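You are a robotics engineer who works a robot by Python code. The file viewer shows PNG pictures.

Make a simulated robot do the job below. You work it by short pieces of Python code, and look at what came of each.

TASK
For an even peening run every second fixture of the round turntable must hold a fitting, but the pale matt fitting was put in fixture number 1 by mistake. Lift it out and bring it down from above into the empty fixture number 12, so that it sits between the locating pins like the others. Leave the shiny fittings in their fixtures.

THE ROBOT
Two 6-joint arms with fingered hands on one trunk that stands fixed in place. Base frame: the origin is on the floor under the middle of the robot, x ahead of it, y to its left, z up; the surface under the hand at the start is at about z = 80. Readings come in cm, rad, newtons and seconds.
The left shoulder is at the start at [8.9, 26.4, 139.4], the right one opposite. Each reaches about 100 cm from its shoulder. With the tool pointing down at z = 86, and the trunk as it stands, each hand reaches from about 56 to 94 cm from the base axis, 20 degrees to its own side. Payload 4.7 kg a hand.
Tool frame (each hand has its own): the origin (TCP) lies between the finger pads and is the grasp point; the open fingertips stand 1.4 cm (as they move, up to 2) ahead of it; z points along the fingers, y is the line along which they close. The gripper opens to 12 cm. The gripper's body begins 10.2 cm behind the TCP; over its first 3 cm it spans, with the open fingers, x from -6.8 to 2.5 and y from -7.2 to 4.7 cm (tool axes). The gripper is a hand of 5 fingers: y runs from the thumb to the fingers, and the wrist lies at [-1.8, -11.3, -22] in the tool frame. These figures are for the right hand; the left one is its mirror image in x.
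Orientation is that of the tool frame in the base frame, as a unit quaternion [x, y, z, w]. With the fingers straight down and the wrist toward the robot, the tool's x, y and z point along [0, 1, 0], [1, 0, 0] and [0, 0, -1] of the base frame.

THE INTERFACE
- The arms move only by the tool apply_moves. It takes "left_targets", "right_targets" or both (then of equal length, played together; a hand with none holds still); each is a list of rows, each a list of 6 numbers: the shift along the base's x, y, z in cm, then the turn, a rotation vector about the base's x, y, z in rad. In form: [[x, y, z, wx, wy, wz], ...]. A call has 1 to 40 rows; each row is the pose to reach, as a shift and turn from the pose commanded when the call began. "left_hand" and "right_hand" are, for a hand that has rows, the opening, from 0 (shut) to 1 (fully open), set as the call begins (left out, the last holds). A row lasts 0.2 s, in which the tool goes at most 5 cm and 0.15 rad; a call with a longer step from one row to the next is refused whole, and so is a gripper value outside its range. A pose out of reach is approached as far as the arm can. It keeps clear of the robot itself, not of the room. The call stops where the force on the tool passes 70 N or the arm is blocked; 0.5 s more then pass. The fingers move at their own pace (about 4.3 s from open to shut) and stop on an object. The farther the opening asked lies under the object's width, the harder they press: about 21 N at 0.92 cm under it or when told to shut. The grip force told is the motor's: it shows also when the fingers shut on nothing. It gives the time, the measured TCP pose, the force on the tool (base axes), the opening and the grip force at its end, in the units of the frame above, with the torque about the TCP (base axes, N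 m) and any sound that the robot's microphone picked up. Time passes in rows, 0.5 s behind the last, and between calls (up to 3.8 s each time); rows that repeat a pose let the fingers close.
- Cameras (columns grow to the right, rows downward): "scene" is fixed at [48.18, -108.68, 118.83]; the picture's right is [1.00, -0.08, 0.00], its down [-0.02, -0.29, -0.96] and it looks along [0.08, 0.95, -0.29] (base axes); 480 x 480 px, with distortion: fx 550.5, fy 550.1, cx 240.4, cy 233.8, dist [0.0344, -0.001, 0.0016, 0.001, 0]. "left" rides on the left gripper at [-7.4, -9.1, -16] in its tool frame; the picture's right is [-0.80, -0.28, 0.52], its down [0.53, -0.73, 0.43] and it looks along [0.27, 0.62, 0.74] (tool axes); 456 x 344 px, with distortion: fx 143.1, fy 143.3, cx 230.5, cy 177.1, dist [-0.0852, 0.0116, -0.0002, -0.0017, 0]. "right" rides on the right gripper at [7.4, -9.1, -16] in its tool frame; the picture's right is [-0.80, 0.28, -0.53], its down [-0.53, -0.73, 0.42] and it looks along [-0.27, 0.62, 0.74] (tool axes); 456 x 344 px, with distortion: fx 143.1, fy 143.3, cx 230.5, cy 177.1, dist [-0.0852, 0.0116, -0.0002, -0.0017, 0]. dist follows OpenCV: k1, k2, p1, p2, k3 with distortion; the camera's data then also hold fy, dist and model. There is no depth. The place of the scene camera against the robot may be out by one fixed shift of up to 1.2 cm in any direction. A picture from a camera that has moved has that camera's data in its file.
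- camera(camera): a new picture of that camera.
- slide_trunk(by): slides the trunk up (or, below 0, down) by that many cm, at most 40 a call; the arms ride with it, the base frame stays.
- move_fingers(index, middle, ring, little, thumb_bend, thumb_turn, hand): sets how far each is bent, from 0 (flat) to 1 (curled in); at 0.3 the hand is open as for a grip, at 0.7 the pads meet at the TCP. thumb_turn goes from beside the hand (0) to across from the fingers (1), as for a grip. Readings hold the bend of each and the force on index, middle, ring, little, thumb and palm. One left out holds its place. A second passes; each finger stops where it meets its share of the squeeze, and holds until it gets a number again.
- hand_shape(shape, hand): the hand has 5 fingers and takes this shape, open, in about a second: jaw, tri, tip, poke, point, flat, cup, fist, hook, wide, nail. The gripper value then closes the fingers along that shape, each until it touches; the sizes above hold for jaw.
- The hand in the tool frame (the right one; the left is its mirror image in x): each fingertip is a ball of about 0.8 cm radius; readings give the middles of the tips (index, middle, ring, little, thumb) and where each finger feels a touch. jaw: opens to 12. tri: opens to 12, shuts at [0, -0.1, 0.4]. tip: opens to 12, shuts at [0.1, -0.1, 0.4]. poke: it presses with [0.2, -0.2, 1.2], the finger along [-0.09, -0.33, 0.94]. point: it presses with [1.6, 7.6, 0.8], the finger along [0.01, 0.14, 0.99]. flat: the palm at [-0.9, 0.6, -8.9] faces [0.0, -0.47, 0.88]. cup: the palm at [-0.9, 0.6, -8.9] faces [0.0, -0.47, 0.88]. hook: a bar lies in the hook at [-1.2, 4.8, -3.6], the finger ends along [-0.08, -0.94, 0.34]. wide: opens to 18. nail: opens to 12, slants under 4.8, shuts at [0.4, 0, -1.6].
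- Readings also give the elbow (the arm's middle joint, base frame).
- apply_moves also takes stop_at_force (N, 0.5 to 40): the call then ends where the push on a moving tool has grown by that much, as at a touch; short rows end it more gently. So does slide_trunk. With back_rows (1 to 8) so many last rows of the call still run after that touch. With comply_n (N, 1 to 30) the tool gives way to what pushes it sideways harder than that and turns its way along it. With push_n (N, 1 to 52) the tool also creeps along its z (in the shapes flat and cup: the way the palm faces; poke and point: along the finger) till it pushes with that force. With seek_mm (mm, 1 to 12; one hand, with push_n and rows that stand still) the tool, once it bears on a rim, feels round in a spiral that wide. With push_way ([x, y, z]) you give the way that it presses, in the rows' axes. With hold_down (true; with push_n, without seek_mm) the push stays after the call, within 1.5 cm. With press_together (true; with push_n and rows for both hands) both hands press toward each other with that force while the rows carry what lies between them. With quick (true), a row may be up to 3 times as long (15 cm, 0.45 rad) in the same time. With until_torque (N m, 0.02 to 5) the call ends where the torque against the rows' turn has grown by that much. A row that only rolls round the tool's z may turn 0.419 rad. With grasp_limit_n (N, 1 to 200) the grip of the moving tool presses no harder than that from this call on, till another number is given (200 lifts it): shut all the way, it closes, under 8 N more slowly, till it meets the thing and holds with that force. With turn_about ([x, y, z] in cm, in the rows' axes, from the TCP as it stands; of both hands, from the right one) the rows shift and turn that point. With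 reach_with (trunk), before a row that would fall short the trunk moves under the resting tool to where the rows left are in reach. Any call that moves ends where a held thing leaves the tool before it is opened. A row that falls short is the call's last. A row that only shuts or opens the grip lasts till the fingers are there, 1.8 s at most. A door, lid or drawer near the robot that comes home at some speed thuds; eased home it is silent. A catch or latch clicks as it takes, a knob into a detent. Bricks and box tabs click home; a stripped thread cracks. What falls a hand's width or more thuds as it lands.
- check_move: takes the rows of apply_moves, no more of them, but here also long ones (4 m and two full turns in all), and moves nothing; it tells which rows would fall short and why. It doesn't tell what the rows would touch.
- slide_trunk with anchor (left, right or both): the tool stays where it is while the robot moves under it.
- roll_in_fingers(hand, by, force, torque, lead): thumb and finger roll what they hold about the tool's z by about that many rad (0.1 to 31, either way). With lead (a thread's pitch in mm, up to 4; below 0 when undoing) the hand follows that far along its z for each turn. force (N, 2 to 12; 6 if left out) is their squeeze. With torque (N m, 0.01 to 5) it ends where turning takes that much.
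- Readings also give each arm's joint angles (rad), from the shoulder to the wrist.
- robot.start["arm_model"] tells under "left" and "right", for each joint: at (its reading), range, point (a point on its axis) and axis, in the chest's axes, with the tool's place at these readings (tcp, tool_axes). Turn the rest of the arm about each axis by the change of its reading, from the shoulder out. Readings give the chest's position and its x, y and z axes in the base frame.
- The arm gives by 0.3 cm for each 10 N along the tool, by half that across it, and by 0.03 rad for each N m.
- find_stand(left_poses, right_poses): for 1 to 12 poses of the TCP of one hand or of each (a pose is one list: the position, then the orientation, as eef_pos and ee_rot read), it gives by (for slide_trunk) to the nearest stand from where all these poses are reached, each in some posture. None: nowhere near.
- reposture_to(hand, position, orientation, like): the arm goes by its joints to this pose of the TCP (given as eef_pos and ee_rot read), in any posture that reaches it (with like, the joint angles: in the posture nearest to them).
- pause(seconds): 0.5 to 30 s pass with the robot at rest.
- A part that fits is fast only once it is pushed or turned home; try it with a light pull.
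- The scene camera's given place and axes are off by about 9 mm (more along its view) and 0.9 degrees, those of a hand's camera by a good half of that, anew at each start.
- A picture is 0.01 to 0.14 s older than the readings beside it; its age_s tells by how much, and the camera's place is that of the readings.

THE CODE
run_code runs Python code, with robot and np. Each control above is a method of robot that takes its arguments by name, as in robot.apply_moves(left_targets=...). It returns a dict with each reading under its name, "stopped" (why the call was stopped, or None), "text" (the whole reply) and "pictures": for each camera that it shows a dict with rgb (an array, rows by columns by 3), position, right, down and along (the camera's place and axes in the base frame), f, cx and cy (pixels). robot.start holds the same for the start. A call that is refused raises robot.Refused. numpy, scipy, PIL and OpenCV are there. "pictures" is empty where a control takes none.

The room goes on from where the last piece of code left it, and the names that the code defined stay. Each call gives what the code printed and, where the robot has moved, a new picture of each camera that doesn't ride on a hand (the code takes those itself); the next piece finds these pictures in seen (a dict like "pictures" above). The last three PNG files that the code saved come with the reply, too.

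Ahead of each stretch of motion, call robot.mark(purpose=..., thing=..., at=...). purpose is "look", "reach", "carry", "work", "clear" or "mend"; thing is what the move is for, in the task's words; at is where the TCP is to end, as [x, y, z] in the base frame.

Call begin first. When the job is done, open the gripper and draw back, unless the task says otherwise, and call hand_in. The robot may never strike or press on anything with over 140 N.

Request:
begin()

```text
The code runs in /workdir/runs/start0.
time_s: 0.0
left_eef_pos: [70.86, -3.28, 120.77]
left_ee_rot: [0.707, 0.707, -0.001, -0.002]
left_force: [-0.3, -0.8, -0.3]
left_torque: [0.03, -0.04, -0.02]
left_grip_width: 11.94
left_grasp_force: 0.1
left_shape: jaw
left_bend: [0.3, 0.3, 0.3, 0.3, 0.3, 0.97]
left_finger forces: [0.0, 0.1, 0.0, 0.0, 0.1, 0.1]
left_fingertips: [[-0.68, 6.85, 0.38], [1.26, 6.79, 0.53], [3.23, 6.88, -0.03], [5.11, 6.68, -2.14], [0.04, -6.88, 0.27]]
left_joint angles: [1.025, -0.298, 0.0, 1.613, -0.351, -1.953, 0.258]
left_elbow: [40.79, 7.75, 117.25]
right_eef_pos: [46.24, -53.85, 110.73]
right_ee_rot: [0.706, 0.708, 0.0, -0.001]
right_force: [0.3, -0.9, 0.3]
right_torque: [0.02, 0.0, 0.0]
right_grip_width: 11.94
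right_grasp_force: 0.0
right_shape: jaw
right_bend: [0.3, 0.3, 0.3, 0.3, 0.3, 0.97]
right_finger forces: [0.0, 0.1, 0.0, 0.0, 0.0, 0.0]
right_fingertips: [[0.72, 6.77, 0.35], [-1.28, 6.83, 0.5], [-3.27, 6.97, 0.05], [-5.08, 6.73, -2.22], [0.0, -6.89, 0.31]]
right_joint angles: [-0.377, 1.785, 0.0, 2.21, 0.969, -0.658, 0.937]
right_elbow: [8.04, -68.81, 146.7]
trunk travel left (down, up): [-86.0, 8.0]
chest position: [0.46, -0.41, 138.32]
chest axes: [[1.0, 0.0002, -0.0035], [-0.0002, 1.0, 0.0029], [0.0035, -0.0029, 1.0]]
at 0 s; pictures: scene
```

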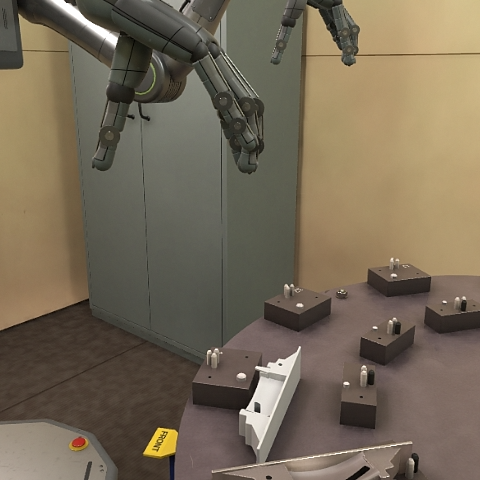

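```python
from PIL import Image
import cv2
print(robot.start.keys())
print(robot.start['arm_model'])
P={}
for c in ['scene','left','right']:
    r=robot.camera(camera=c)
    p=r['pictures'][c]
    P[c]=p
    print(c,{k:v for k,v in p.items() if k!='rgb'})
    im=Image.fromarray(p['rgb'])
    s=2 if c=='scene' else 3
    im.resize((im.width*s,im.height*s),Image.LANCZOS).save(f'{c}0.png')
```

```text
dict_keys(['stopped', 'text', 'time_s', 'left_eef_pos', 'left_ee_rot', 'left_force', 'left_torque', 'left_grip_width', 'left_grasp_force', 'left_shape', 'left_bend', 'left_finger forces', 'left_fingertips', 'left_joint angles', 'left_elbow', 'right_eef_pos', 'right_ee_rot', 'right_force', 'right_torque', 'right_grip_width', 'right_grasp_force', 'right_shape', 'right_bend', 'right_finger forces', 'right_fingertips', 'right_joint angles', 'right_elbow', 'trunk travel left (down, up)', 'chest position', 'chest axes', 'pictures', 'arm_model'])
{'left': {'at': [1.02416, -0.29897, 0.0, 1.61303, -0.35011, -1.95372, 0.25796], 'range': [[-1.15192, 2.96706], [-0.40143, 2.56563], [0.0, 0.0], [0.03491, 2.51327], [-2.86234, 2.86234], [-2.00713, 2.00713], [-3.00197, 3.00197]], 'point': [[6.51, 19.53, 0.0], [8.42, 26.77, 1.01], [17.48, 21.47, -6.33], [40.3, 8.31, -20.8], [47.74, 4.51, -13.76], [58.53, -0.64, 4.91], [61.86, -0.66, 0.54]], 'axis': [[0.001, -0.9562, -0.2928], [0.5169, -0.2501, 0.8187], [0.0, 0.0, 0.0], [-0.4818, -0.8755, 0.0368], [-0.4865, 0.2324, -0.8422], [-0.2026, -0.9677, -0.15], [-0.6065, 0.0037, 0.7951]], 'slides': [False, False, False, False, False, False, False], 'tcp': [70.0, -2.53, -17.04], 'tool_axes': [[-0.0003, 1.0, -0.0048], [1.0, 0.0003, 0.0058], [0.0058, -0.0048, -1.0]]}, 'right': {'at': [-0.37734, 1.78477, 0.0, 2.20906, 0.96901, -0.65869, 0.93724], 'range': [[-1.15192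, 2.96706], [-0.40143, 2.56563], [0.0, 0.0], [0.03491, 2.51327], [-2.86234, 2.86234], [-2.00713, 2.00713], [-3.00197, 3.00197]], 'point': [[6.51, -18.73, 0.11], [5.69, -26.24, 0.28], [5.28, -38.72, 3.11], [7.32, -68.21, 8.58], [17.04, -65.82, 4.19], [34.04, -54.9, -4.93], [37.37, -54.91, -9.3]], 'axis': [[-0.001, -0.9545, 0.2983], [-0.9309, 0.1099, 0.3484], [0.0, 0.0, 0.0], [0.3639, 0.1944, 0.911], [0.7669, 0.4925, -0.4114], [0.6417, -0.5893, 0.4908], [0.6061, -0.0025, -0.7954]], 'slides': [False, False, False, False, False, False, False], 'tcp': [45.5, -53.19, -26.91], 'tool_axes': [[-0.0012, 1.0, -0.004], [1.0, 0.0012, 0.0053], [0.0053, -0.004, -1.0]]}}
scene {'position': array([  48.18, -108.68,  118.83]), 'right': array([ 0.9968, -0.0798,  0.    ]), 'down': array([-0.0235, -0.2933, -0.9557]), 'along': array([ 0.0763,  0.9527, -0.2943]), 'f': 550.5, 'cx': 240.4, 'cy': 233.8, 'fy': 550.1, 'dist': array([ 0.0344, -0.001 ,  0.0016,  0.001 ,  0.    ]), 'model': 'radial', 'age_s': 0.053}
left {'position': array([ 61.83, -10.59, 136.77]), 'right': array([-0.2793, -0.8039, -0.525 ]), 'down': array([-0.7342,  0.5313, -0.4229]), 'along': array([ 0.6189,  0.2674, -0.7386]), 'f': 143.1, 'cx': 230.5, 'cy': 177.1, 'fy': 143.3, 'dist': array([-0.0852,  0.0116, -0.0002, -0.0017,  0.    ]), 'model': 'radial', 'age_s': 0.047}
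right {'position': array([ 37.25, -46.47, 126.73]), 'right': array([ 0.2807, -0.8049,  0.5228]), 'down': array([-0.7328, -0.5315, -0.4249]), 'along': array([ 0.6199, -0.2638, -0.739 ]), 'f': 143.1, 'cx': 230.5, 'cy': 177.1, 'fy': 143.3, 'dist': array([-0.0852,  0.0116, -0.0002, -0.0017,  0.    ]), 'model': 'radial', 'age_s': 0.029}
at 0 s; pictures: scene0.png, left0.png, right0.png
```

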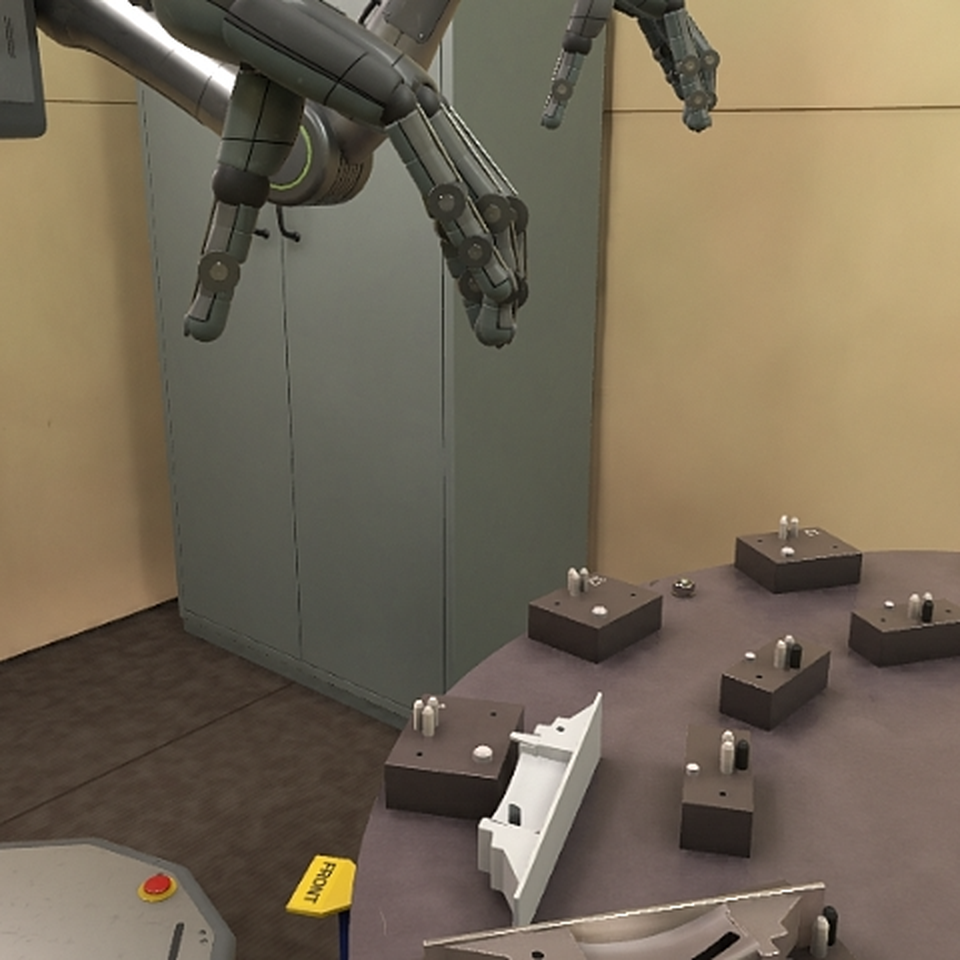

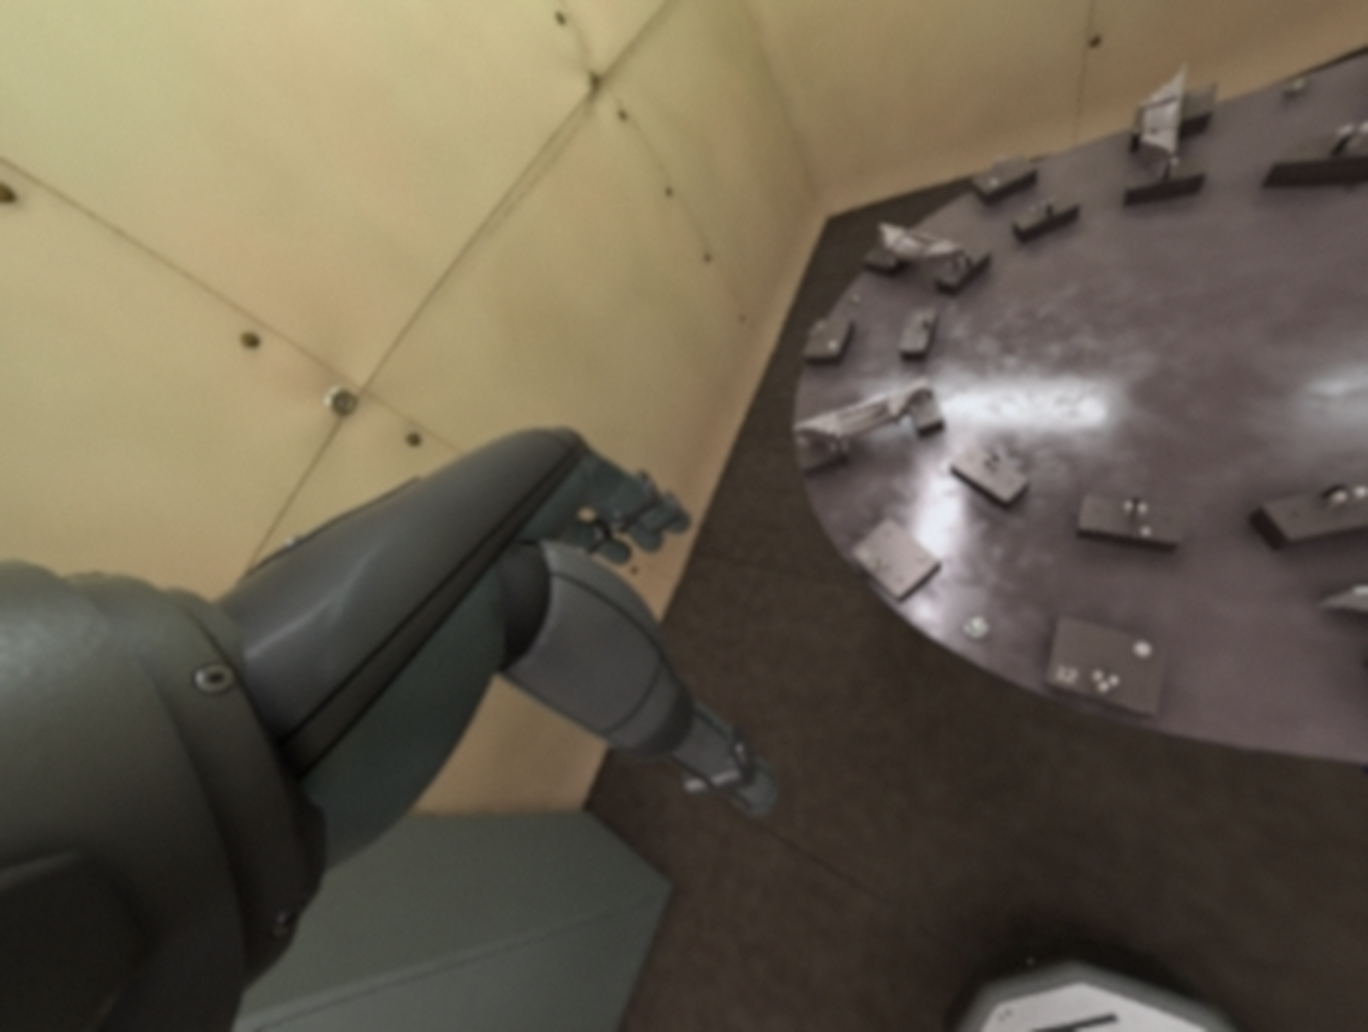

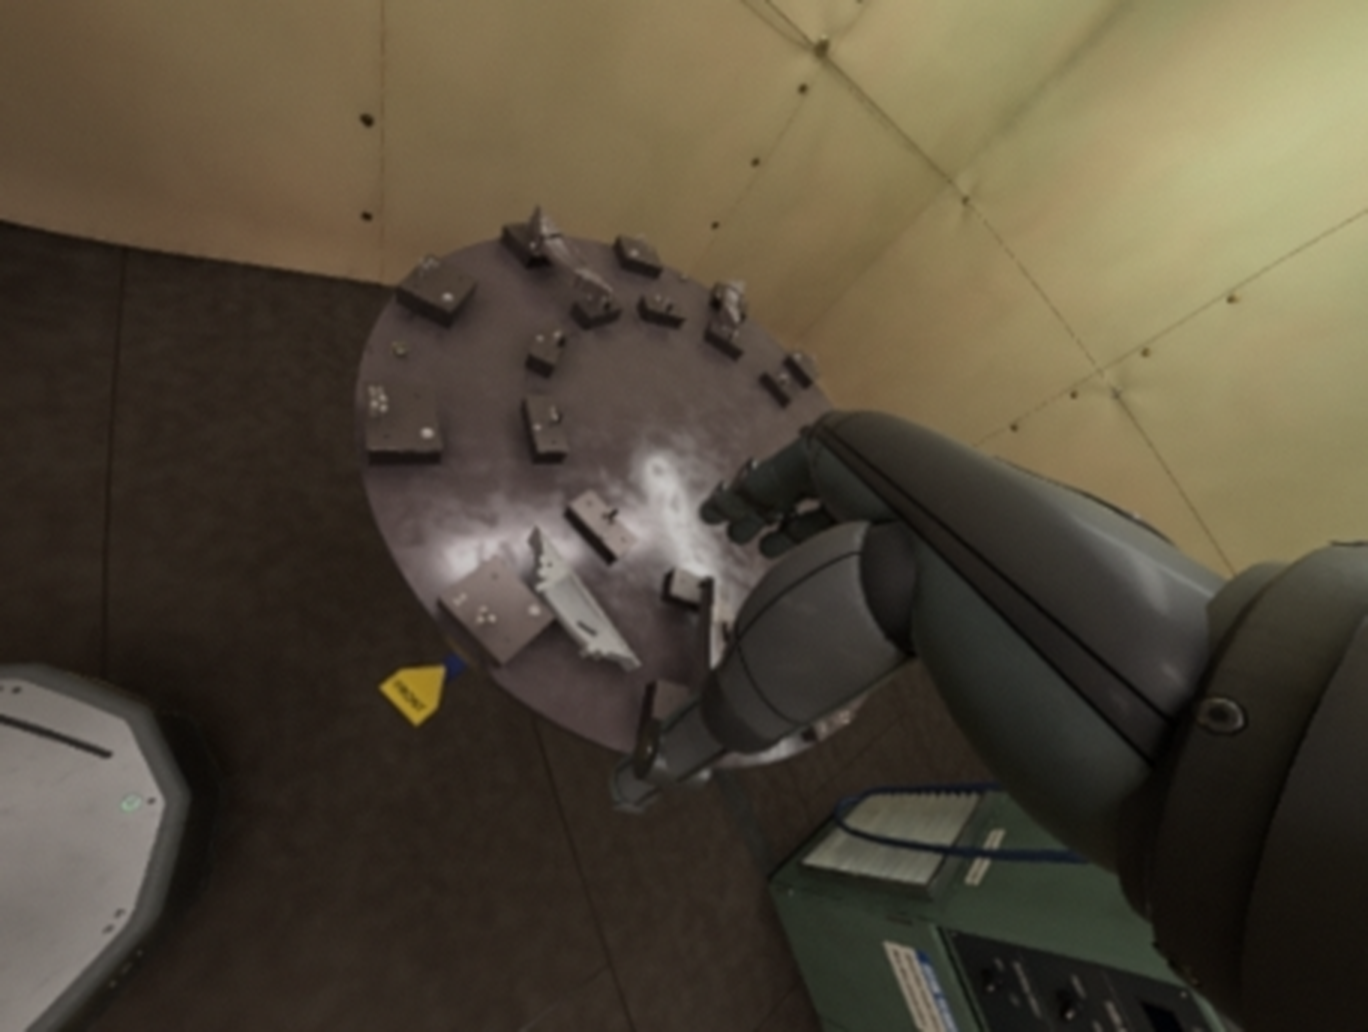

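```python
def avg(c,n=8):
    acc=None
    for i in range(n):
        p=robot.camera(camera=c)['pictures'][c]
        a=p['rgb'].astype(np.float32)
        acc=a if acc is None else acc+a
    p=dict(p); p['rgb']=(acc/n)
    return p
S0=avg('scene');L0=avg('left');R0=avg('right')
def crop(p,box,s,name,gamma=1.0,grid=None):
    a=np.clip(p['rgb'],0,255)/255.
    a=(a**gamma*255).astype(np.uint8)
    x0,y0,x1,y1=box
    im=cv2.resize(a[y0:y1,x0:x1],None,fx=s,fy=s,interpolation=cv2.INTER_CUBIC)
    if grid:
        for x in range((x0//grid+1)*grid,x1,grid):
            X=int((x-x0+0.5)*s); cv2.line(im,(X,0),(X,8),(255,255,0),1); cv2.putText(im,str(x),(X-12,20),0,0.4,(255,255,0),1)
        for y in range((y0//grid+1)*grid,y1,grid):
            Y=int((y-y0+0.5)*s); cv2.line(im,(0,Y),(8,Y),(255,255,0),1); cv2.putText(im,str(y),(10,Y+4),0,0.4,(255,255,0),1)
    Image.fromarray(im).save(name)
crop(S0,(180,330,330,480),7,'a.png',0.8,10)
crop(S0,(250,240,480,400),5,'b.png',0.8,10)
crop(S0,(200,400,440,480),5,'c.png',0.8,10)
```

```text
at 0 s; pictures: a.png, b.png, c.png
```

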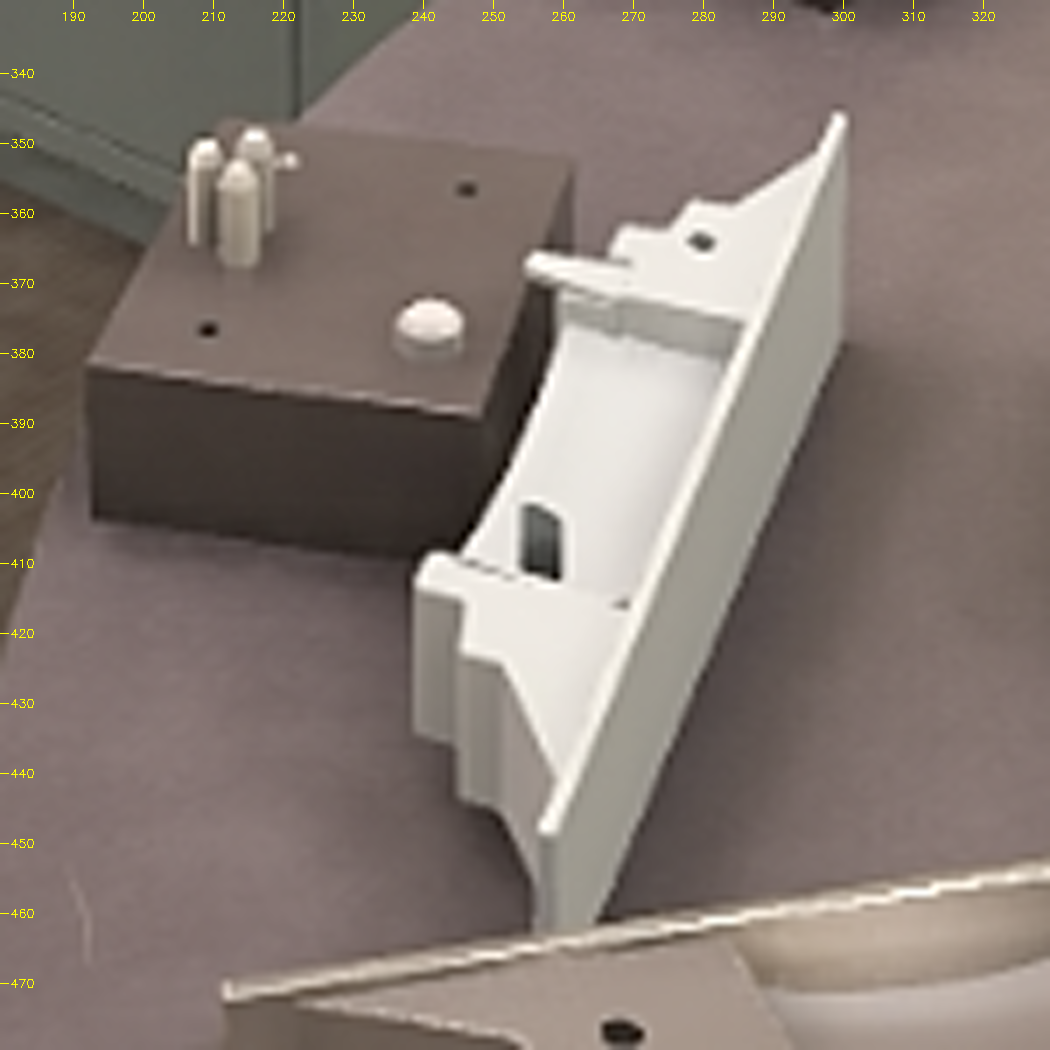

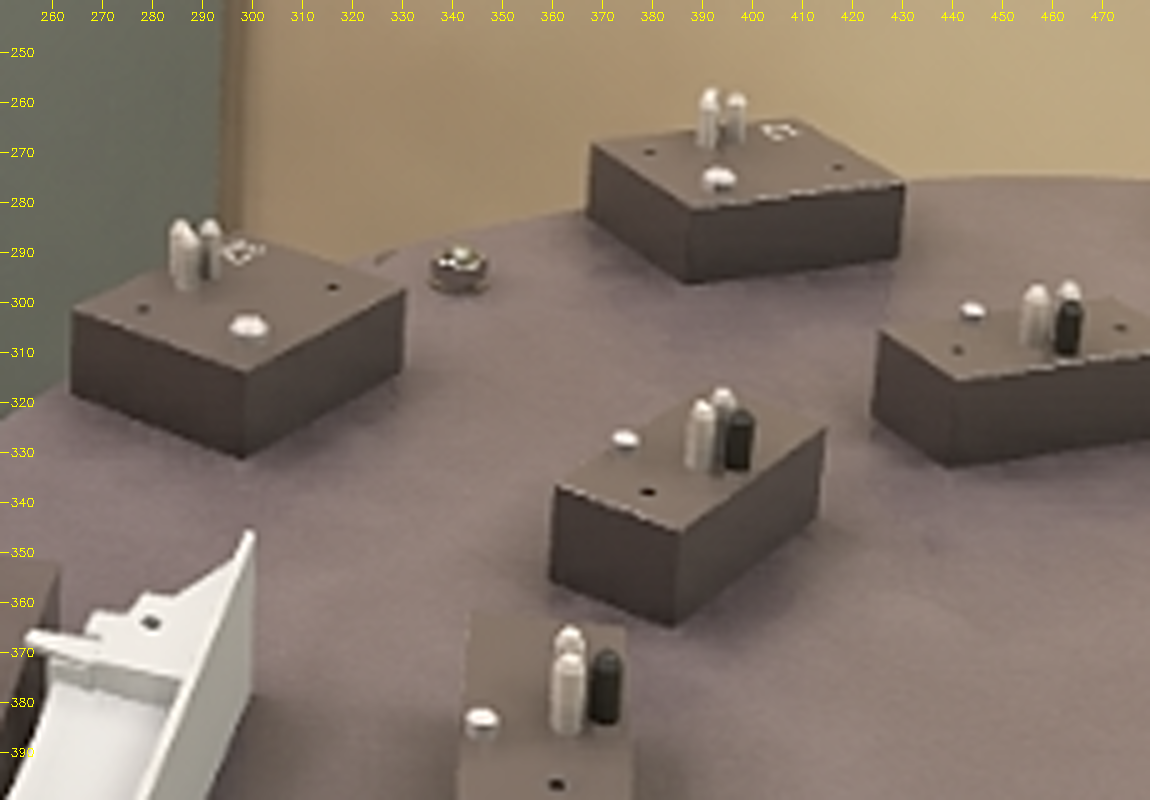

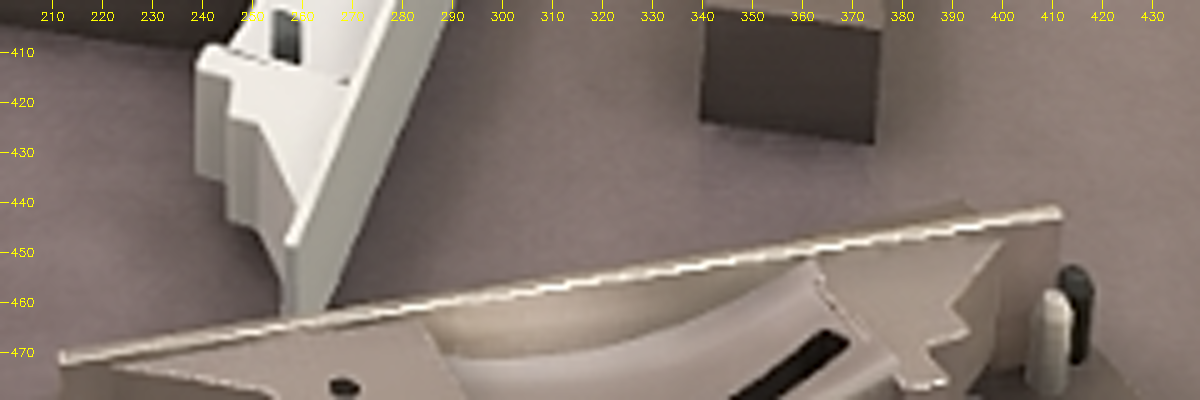

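```python
crop(R0,(110,60,290,270),6,'a.png',0.7,10)
crop(L0,(255,10,456,250),5,'b.png',0.7,10)
```

```text
at 0 s; pictures: a.png, b.png
```

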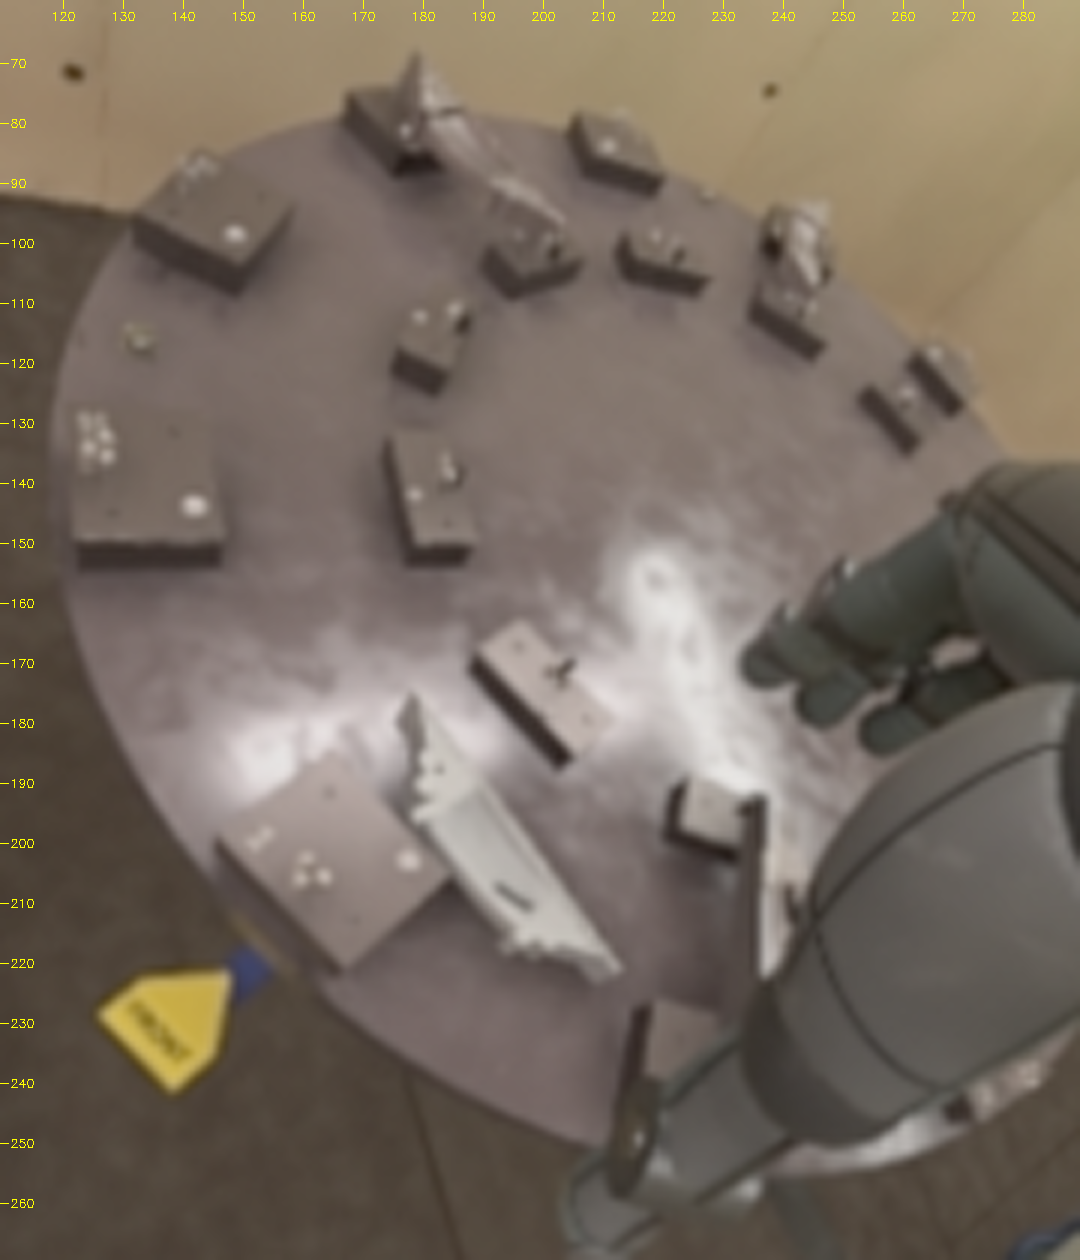

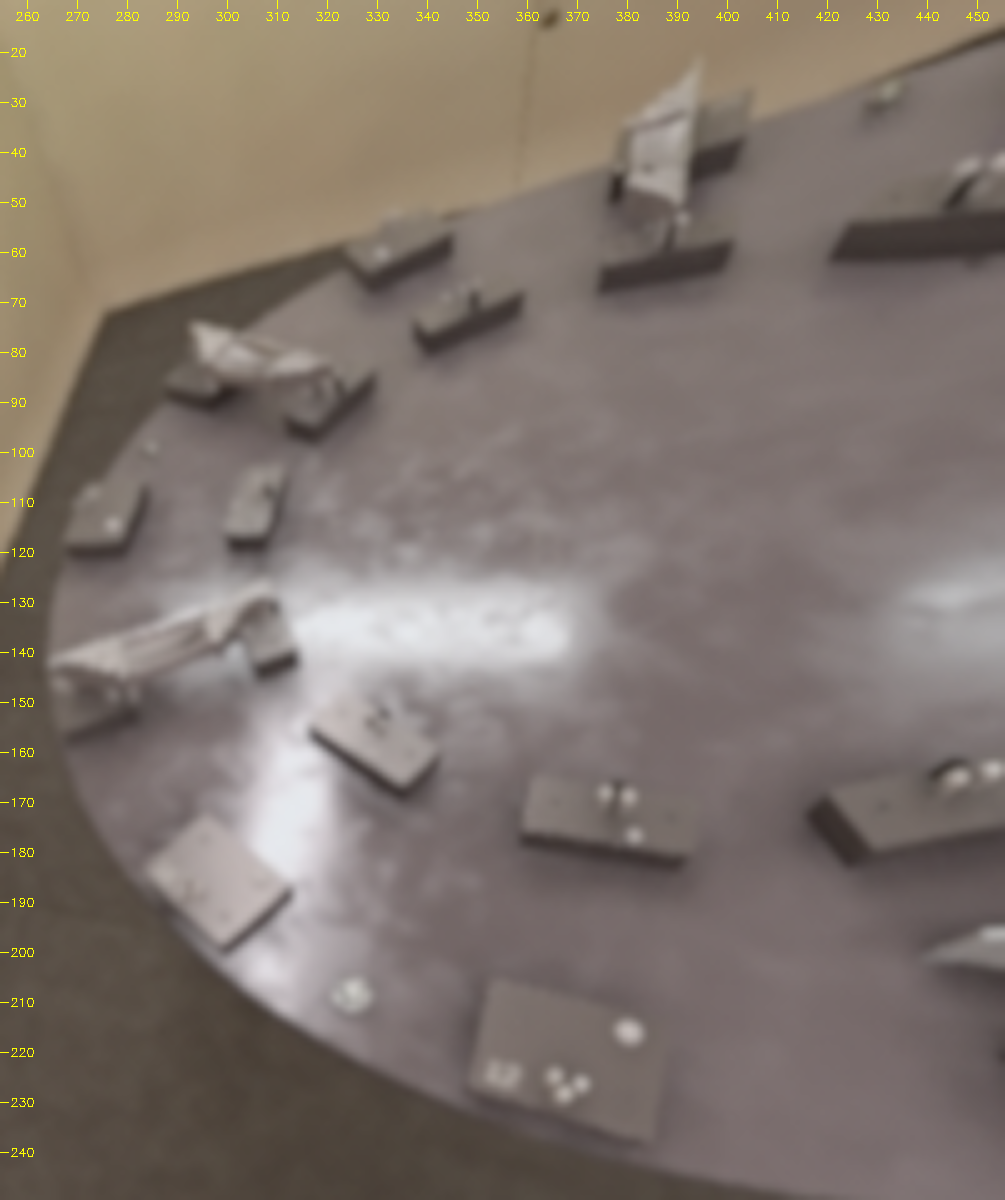

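```python
from scipy.spatial.transform import Rotation as Rot
from scipy.optimize import least_squares
def camR(p):
    R=np.array([p['right'],p['down'],p['along']],float)
    u,s,vt=np.linalg.svd(R); return u@vt
def K(p): return np.array([[p['f'],0,p['cx']],[0,p['fy'],p['cy']],[0,0,1.]])
def proj(p,X):
    X=np.atleast_2d(np.array(X,float))
    Y=(X-p['position'])@camR(p).T
    x=Y[:,0]/Y[:,2];y=Y[:,1]/Y[:,2];r2=x*x+y*y
    k1,k2,p1,p2,k3=p['dist']
    d=1+k1*r2+k2*r2*r2
    xd=x*d+2*p1*x*y+p2*(r2+2*x*x); yd=y*d+p1*(r2+2*y*y)+2*p2*x*y
    return np.c_[p['f']*xd+p['cx'],p['fy']*yd+p['cy']]
def ray(p,uv):
    n=cv2.undistortPointsIter(np.array(uv,float).reshape(-1,1,2),K(p),np.array(p['dist'],float),None,None,(3,100,1e-9)).reshape(-1,2)
    d=np.c_[n,np.ones(len(n))]@camR(p)
    return d/np.linalg.norm(d,axis=1)[:,None]
def onz(p,uv,z):
    d=ray(p,uv); t=(z-p['position'][2])/d[:,2]
    return p['position']+d*t[:,None]
def tri(obs):
    A=np.zeros((3,3));b=np.zeros(3)
    for p,uv in obs:
        d=ray(p,uv)[0];M=np.eye(3)-np.outer(d,d);A+=M;b+=M@p['position']
    X=np.linalg.solve(A,b)
    return X,[np.round(proj(p,X)[0]-uv,2) for p,uv in obs]
np.set_printoptions(precision=3,suppress=True,linewidth=150)
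print('pad12o',tri([(S0,(299.3,304.5)),(R0,(141.8,143.6)),(L0,(380.3,215.8))]))
print('pad12i',tri([(S0,(374.5,327.2)),(R0,(178.6,141.8)),(L0,(381.4,176.6))]))
print('pad1o',tri([(S0,(241,375.3)),(R0,(177.6,202.8))]))
print('flange far top',tri([(S0,(299.4,346.3)),(R0,(178.3,175))]))
print('flange near top',tri([(S0,(257.8,447.8)),(R0,(213,221))]))
crop(S0,(255,275,340,340),13,'a.png',0.7,5)
crop(S0,(350,308,425,372),14,'b.png',0.7,5)
crop(S0,(330,355,390,435),13,'c.png',0.7,5)
```

```text
pad12o (array([ 64.421, -29.367,  82.734]), [array([ 3.3 , -2.28]), array([-1.1 ,  1.72]), array([ 0.04, -0.13])])
pad12i (array([ 73.73 , -37.76 ,  82.677]), [array([ 2.54, -2.71]), array([-0.94,  1.54]), array([-0.2 , -0.49])])
pad1o (array([ 53.455, -49.114,  82.423]), [array([ 3.54, -1.61]), array([-0.65,  1.45])])
flange far top (array([ 61.39 , -44.631,  83.614]), [array([ 2.45, -1.52]), array([-0.54,  1.04])])
flange near top (array([ 53.984, -62.179,  82.119]), [array([ 3.36, -1.48]), array([-0.38,  1.06])])
at 0 s; pictures: a.png, b.png, c.png
```

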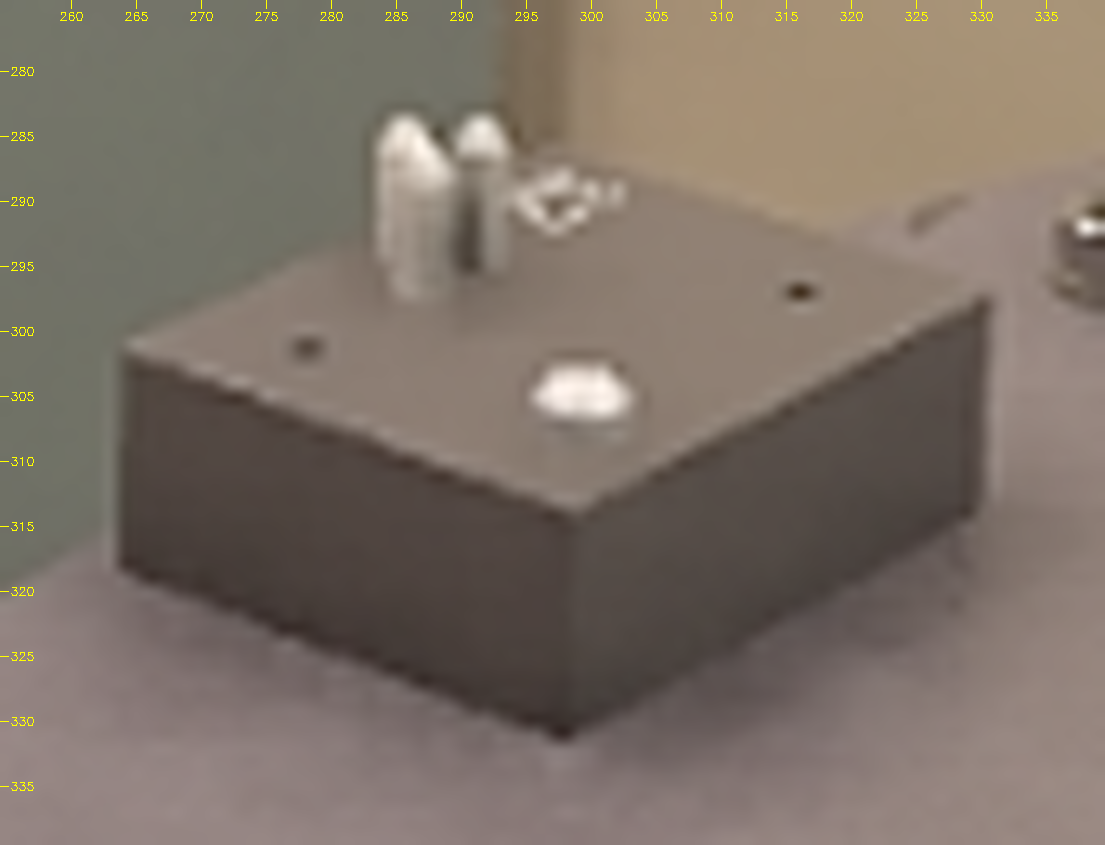

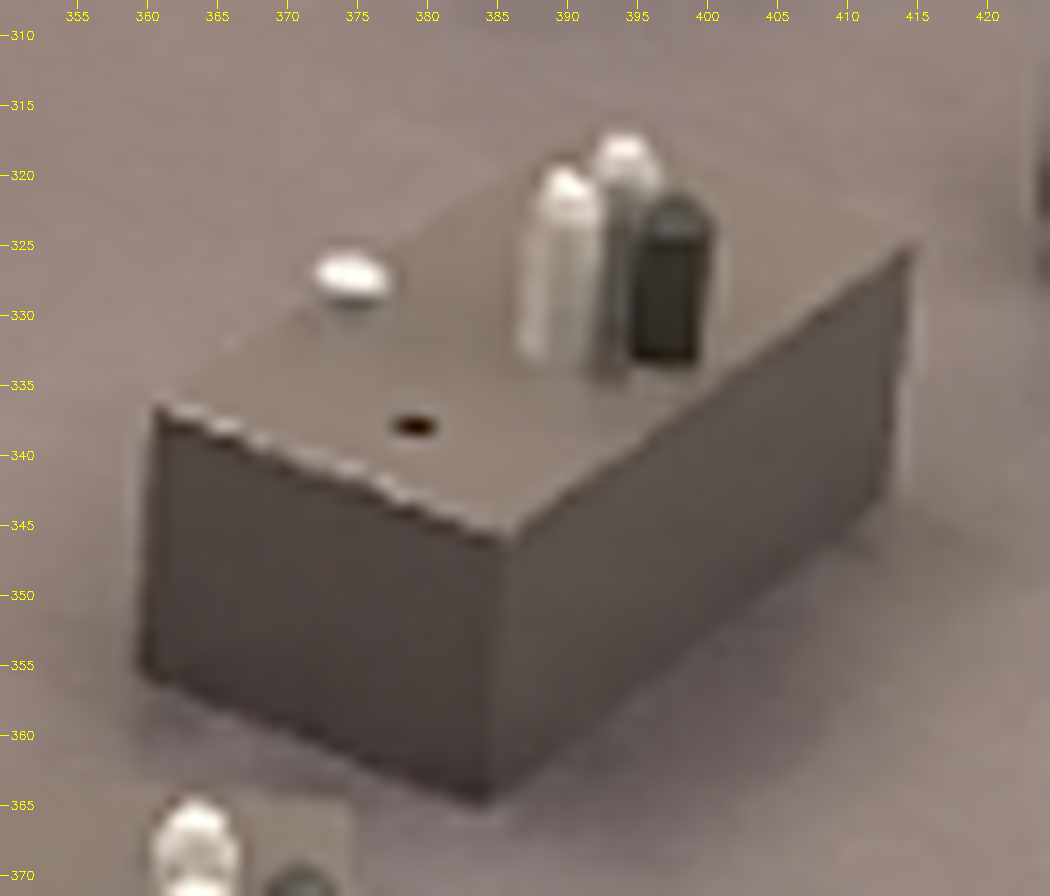

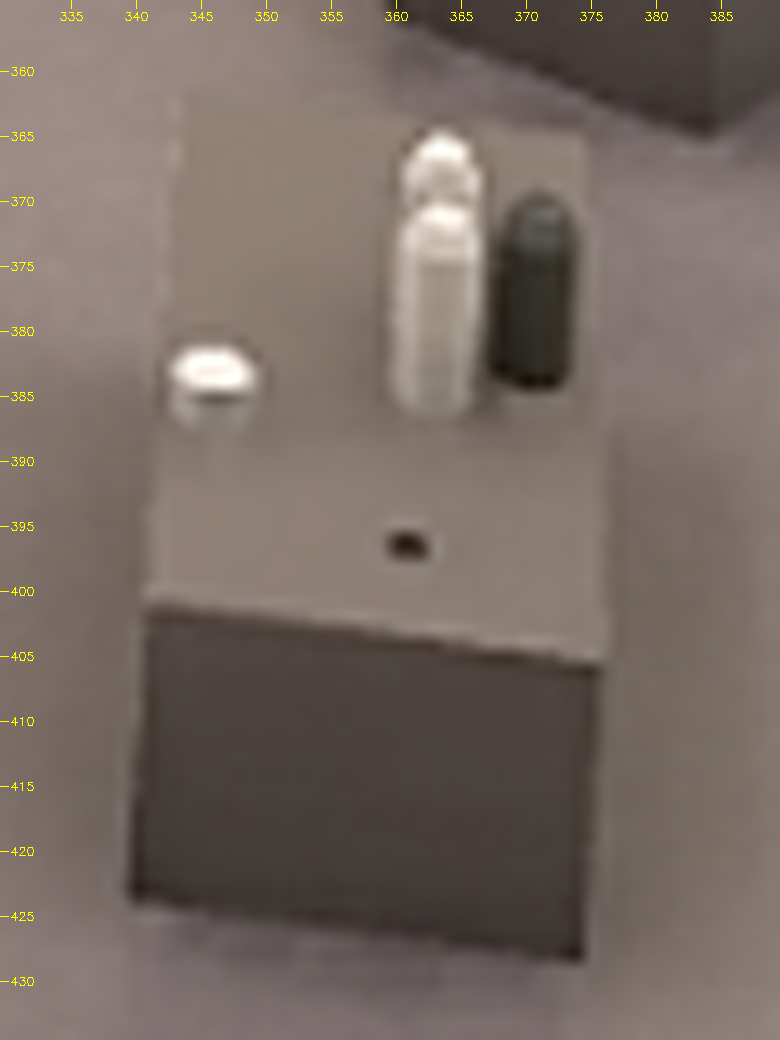

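```python
crop(S0,(185,338,270,415),13,'a.png',0.7,5)
crop(S0,(360,250,480,340),10,'b.png',0.7,5)
crop(S0,(230,338,310,470),9,'c.png',1.6,5)
```

```text
at 0 s; pictures: a.png, b.png, c.png
```

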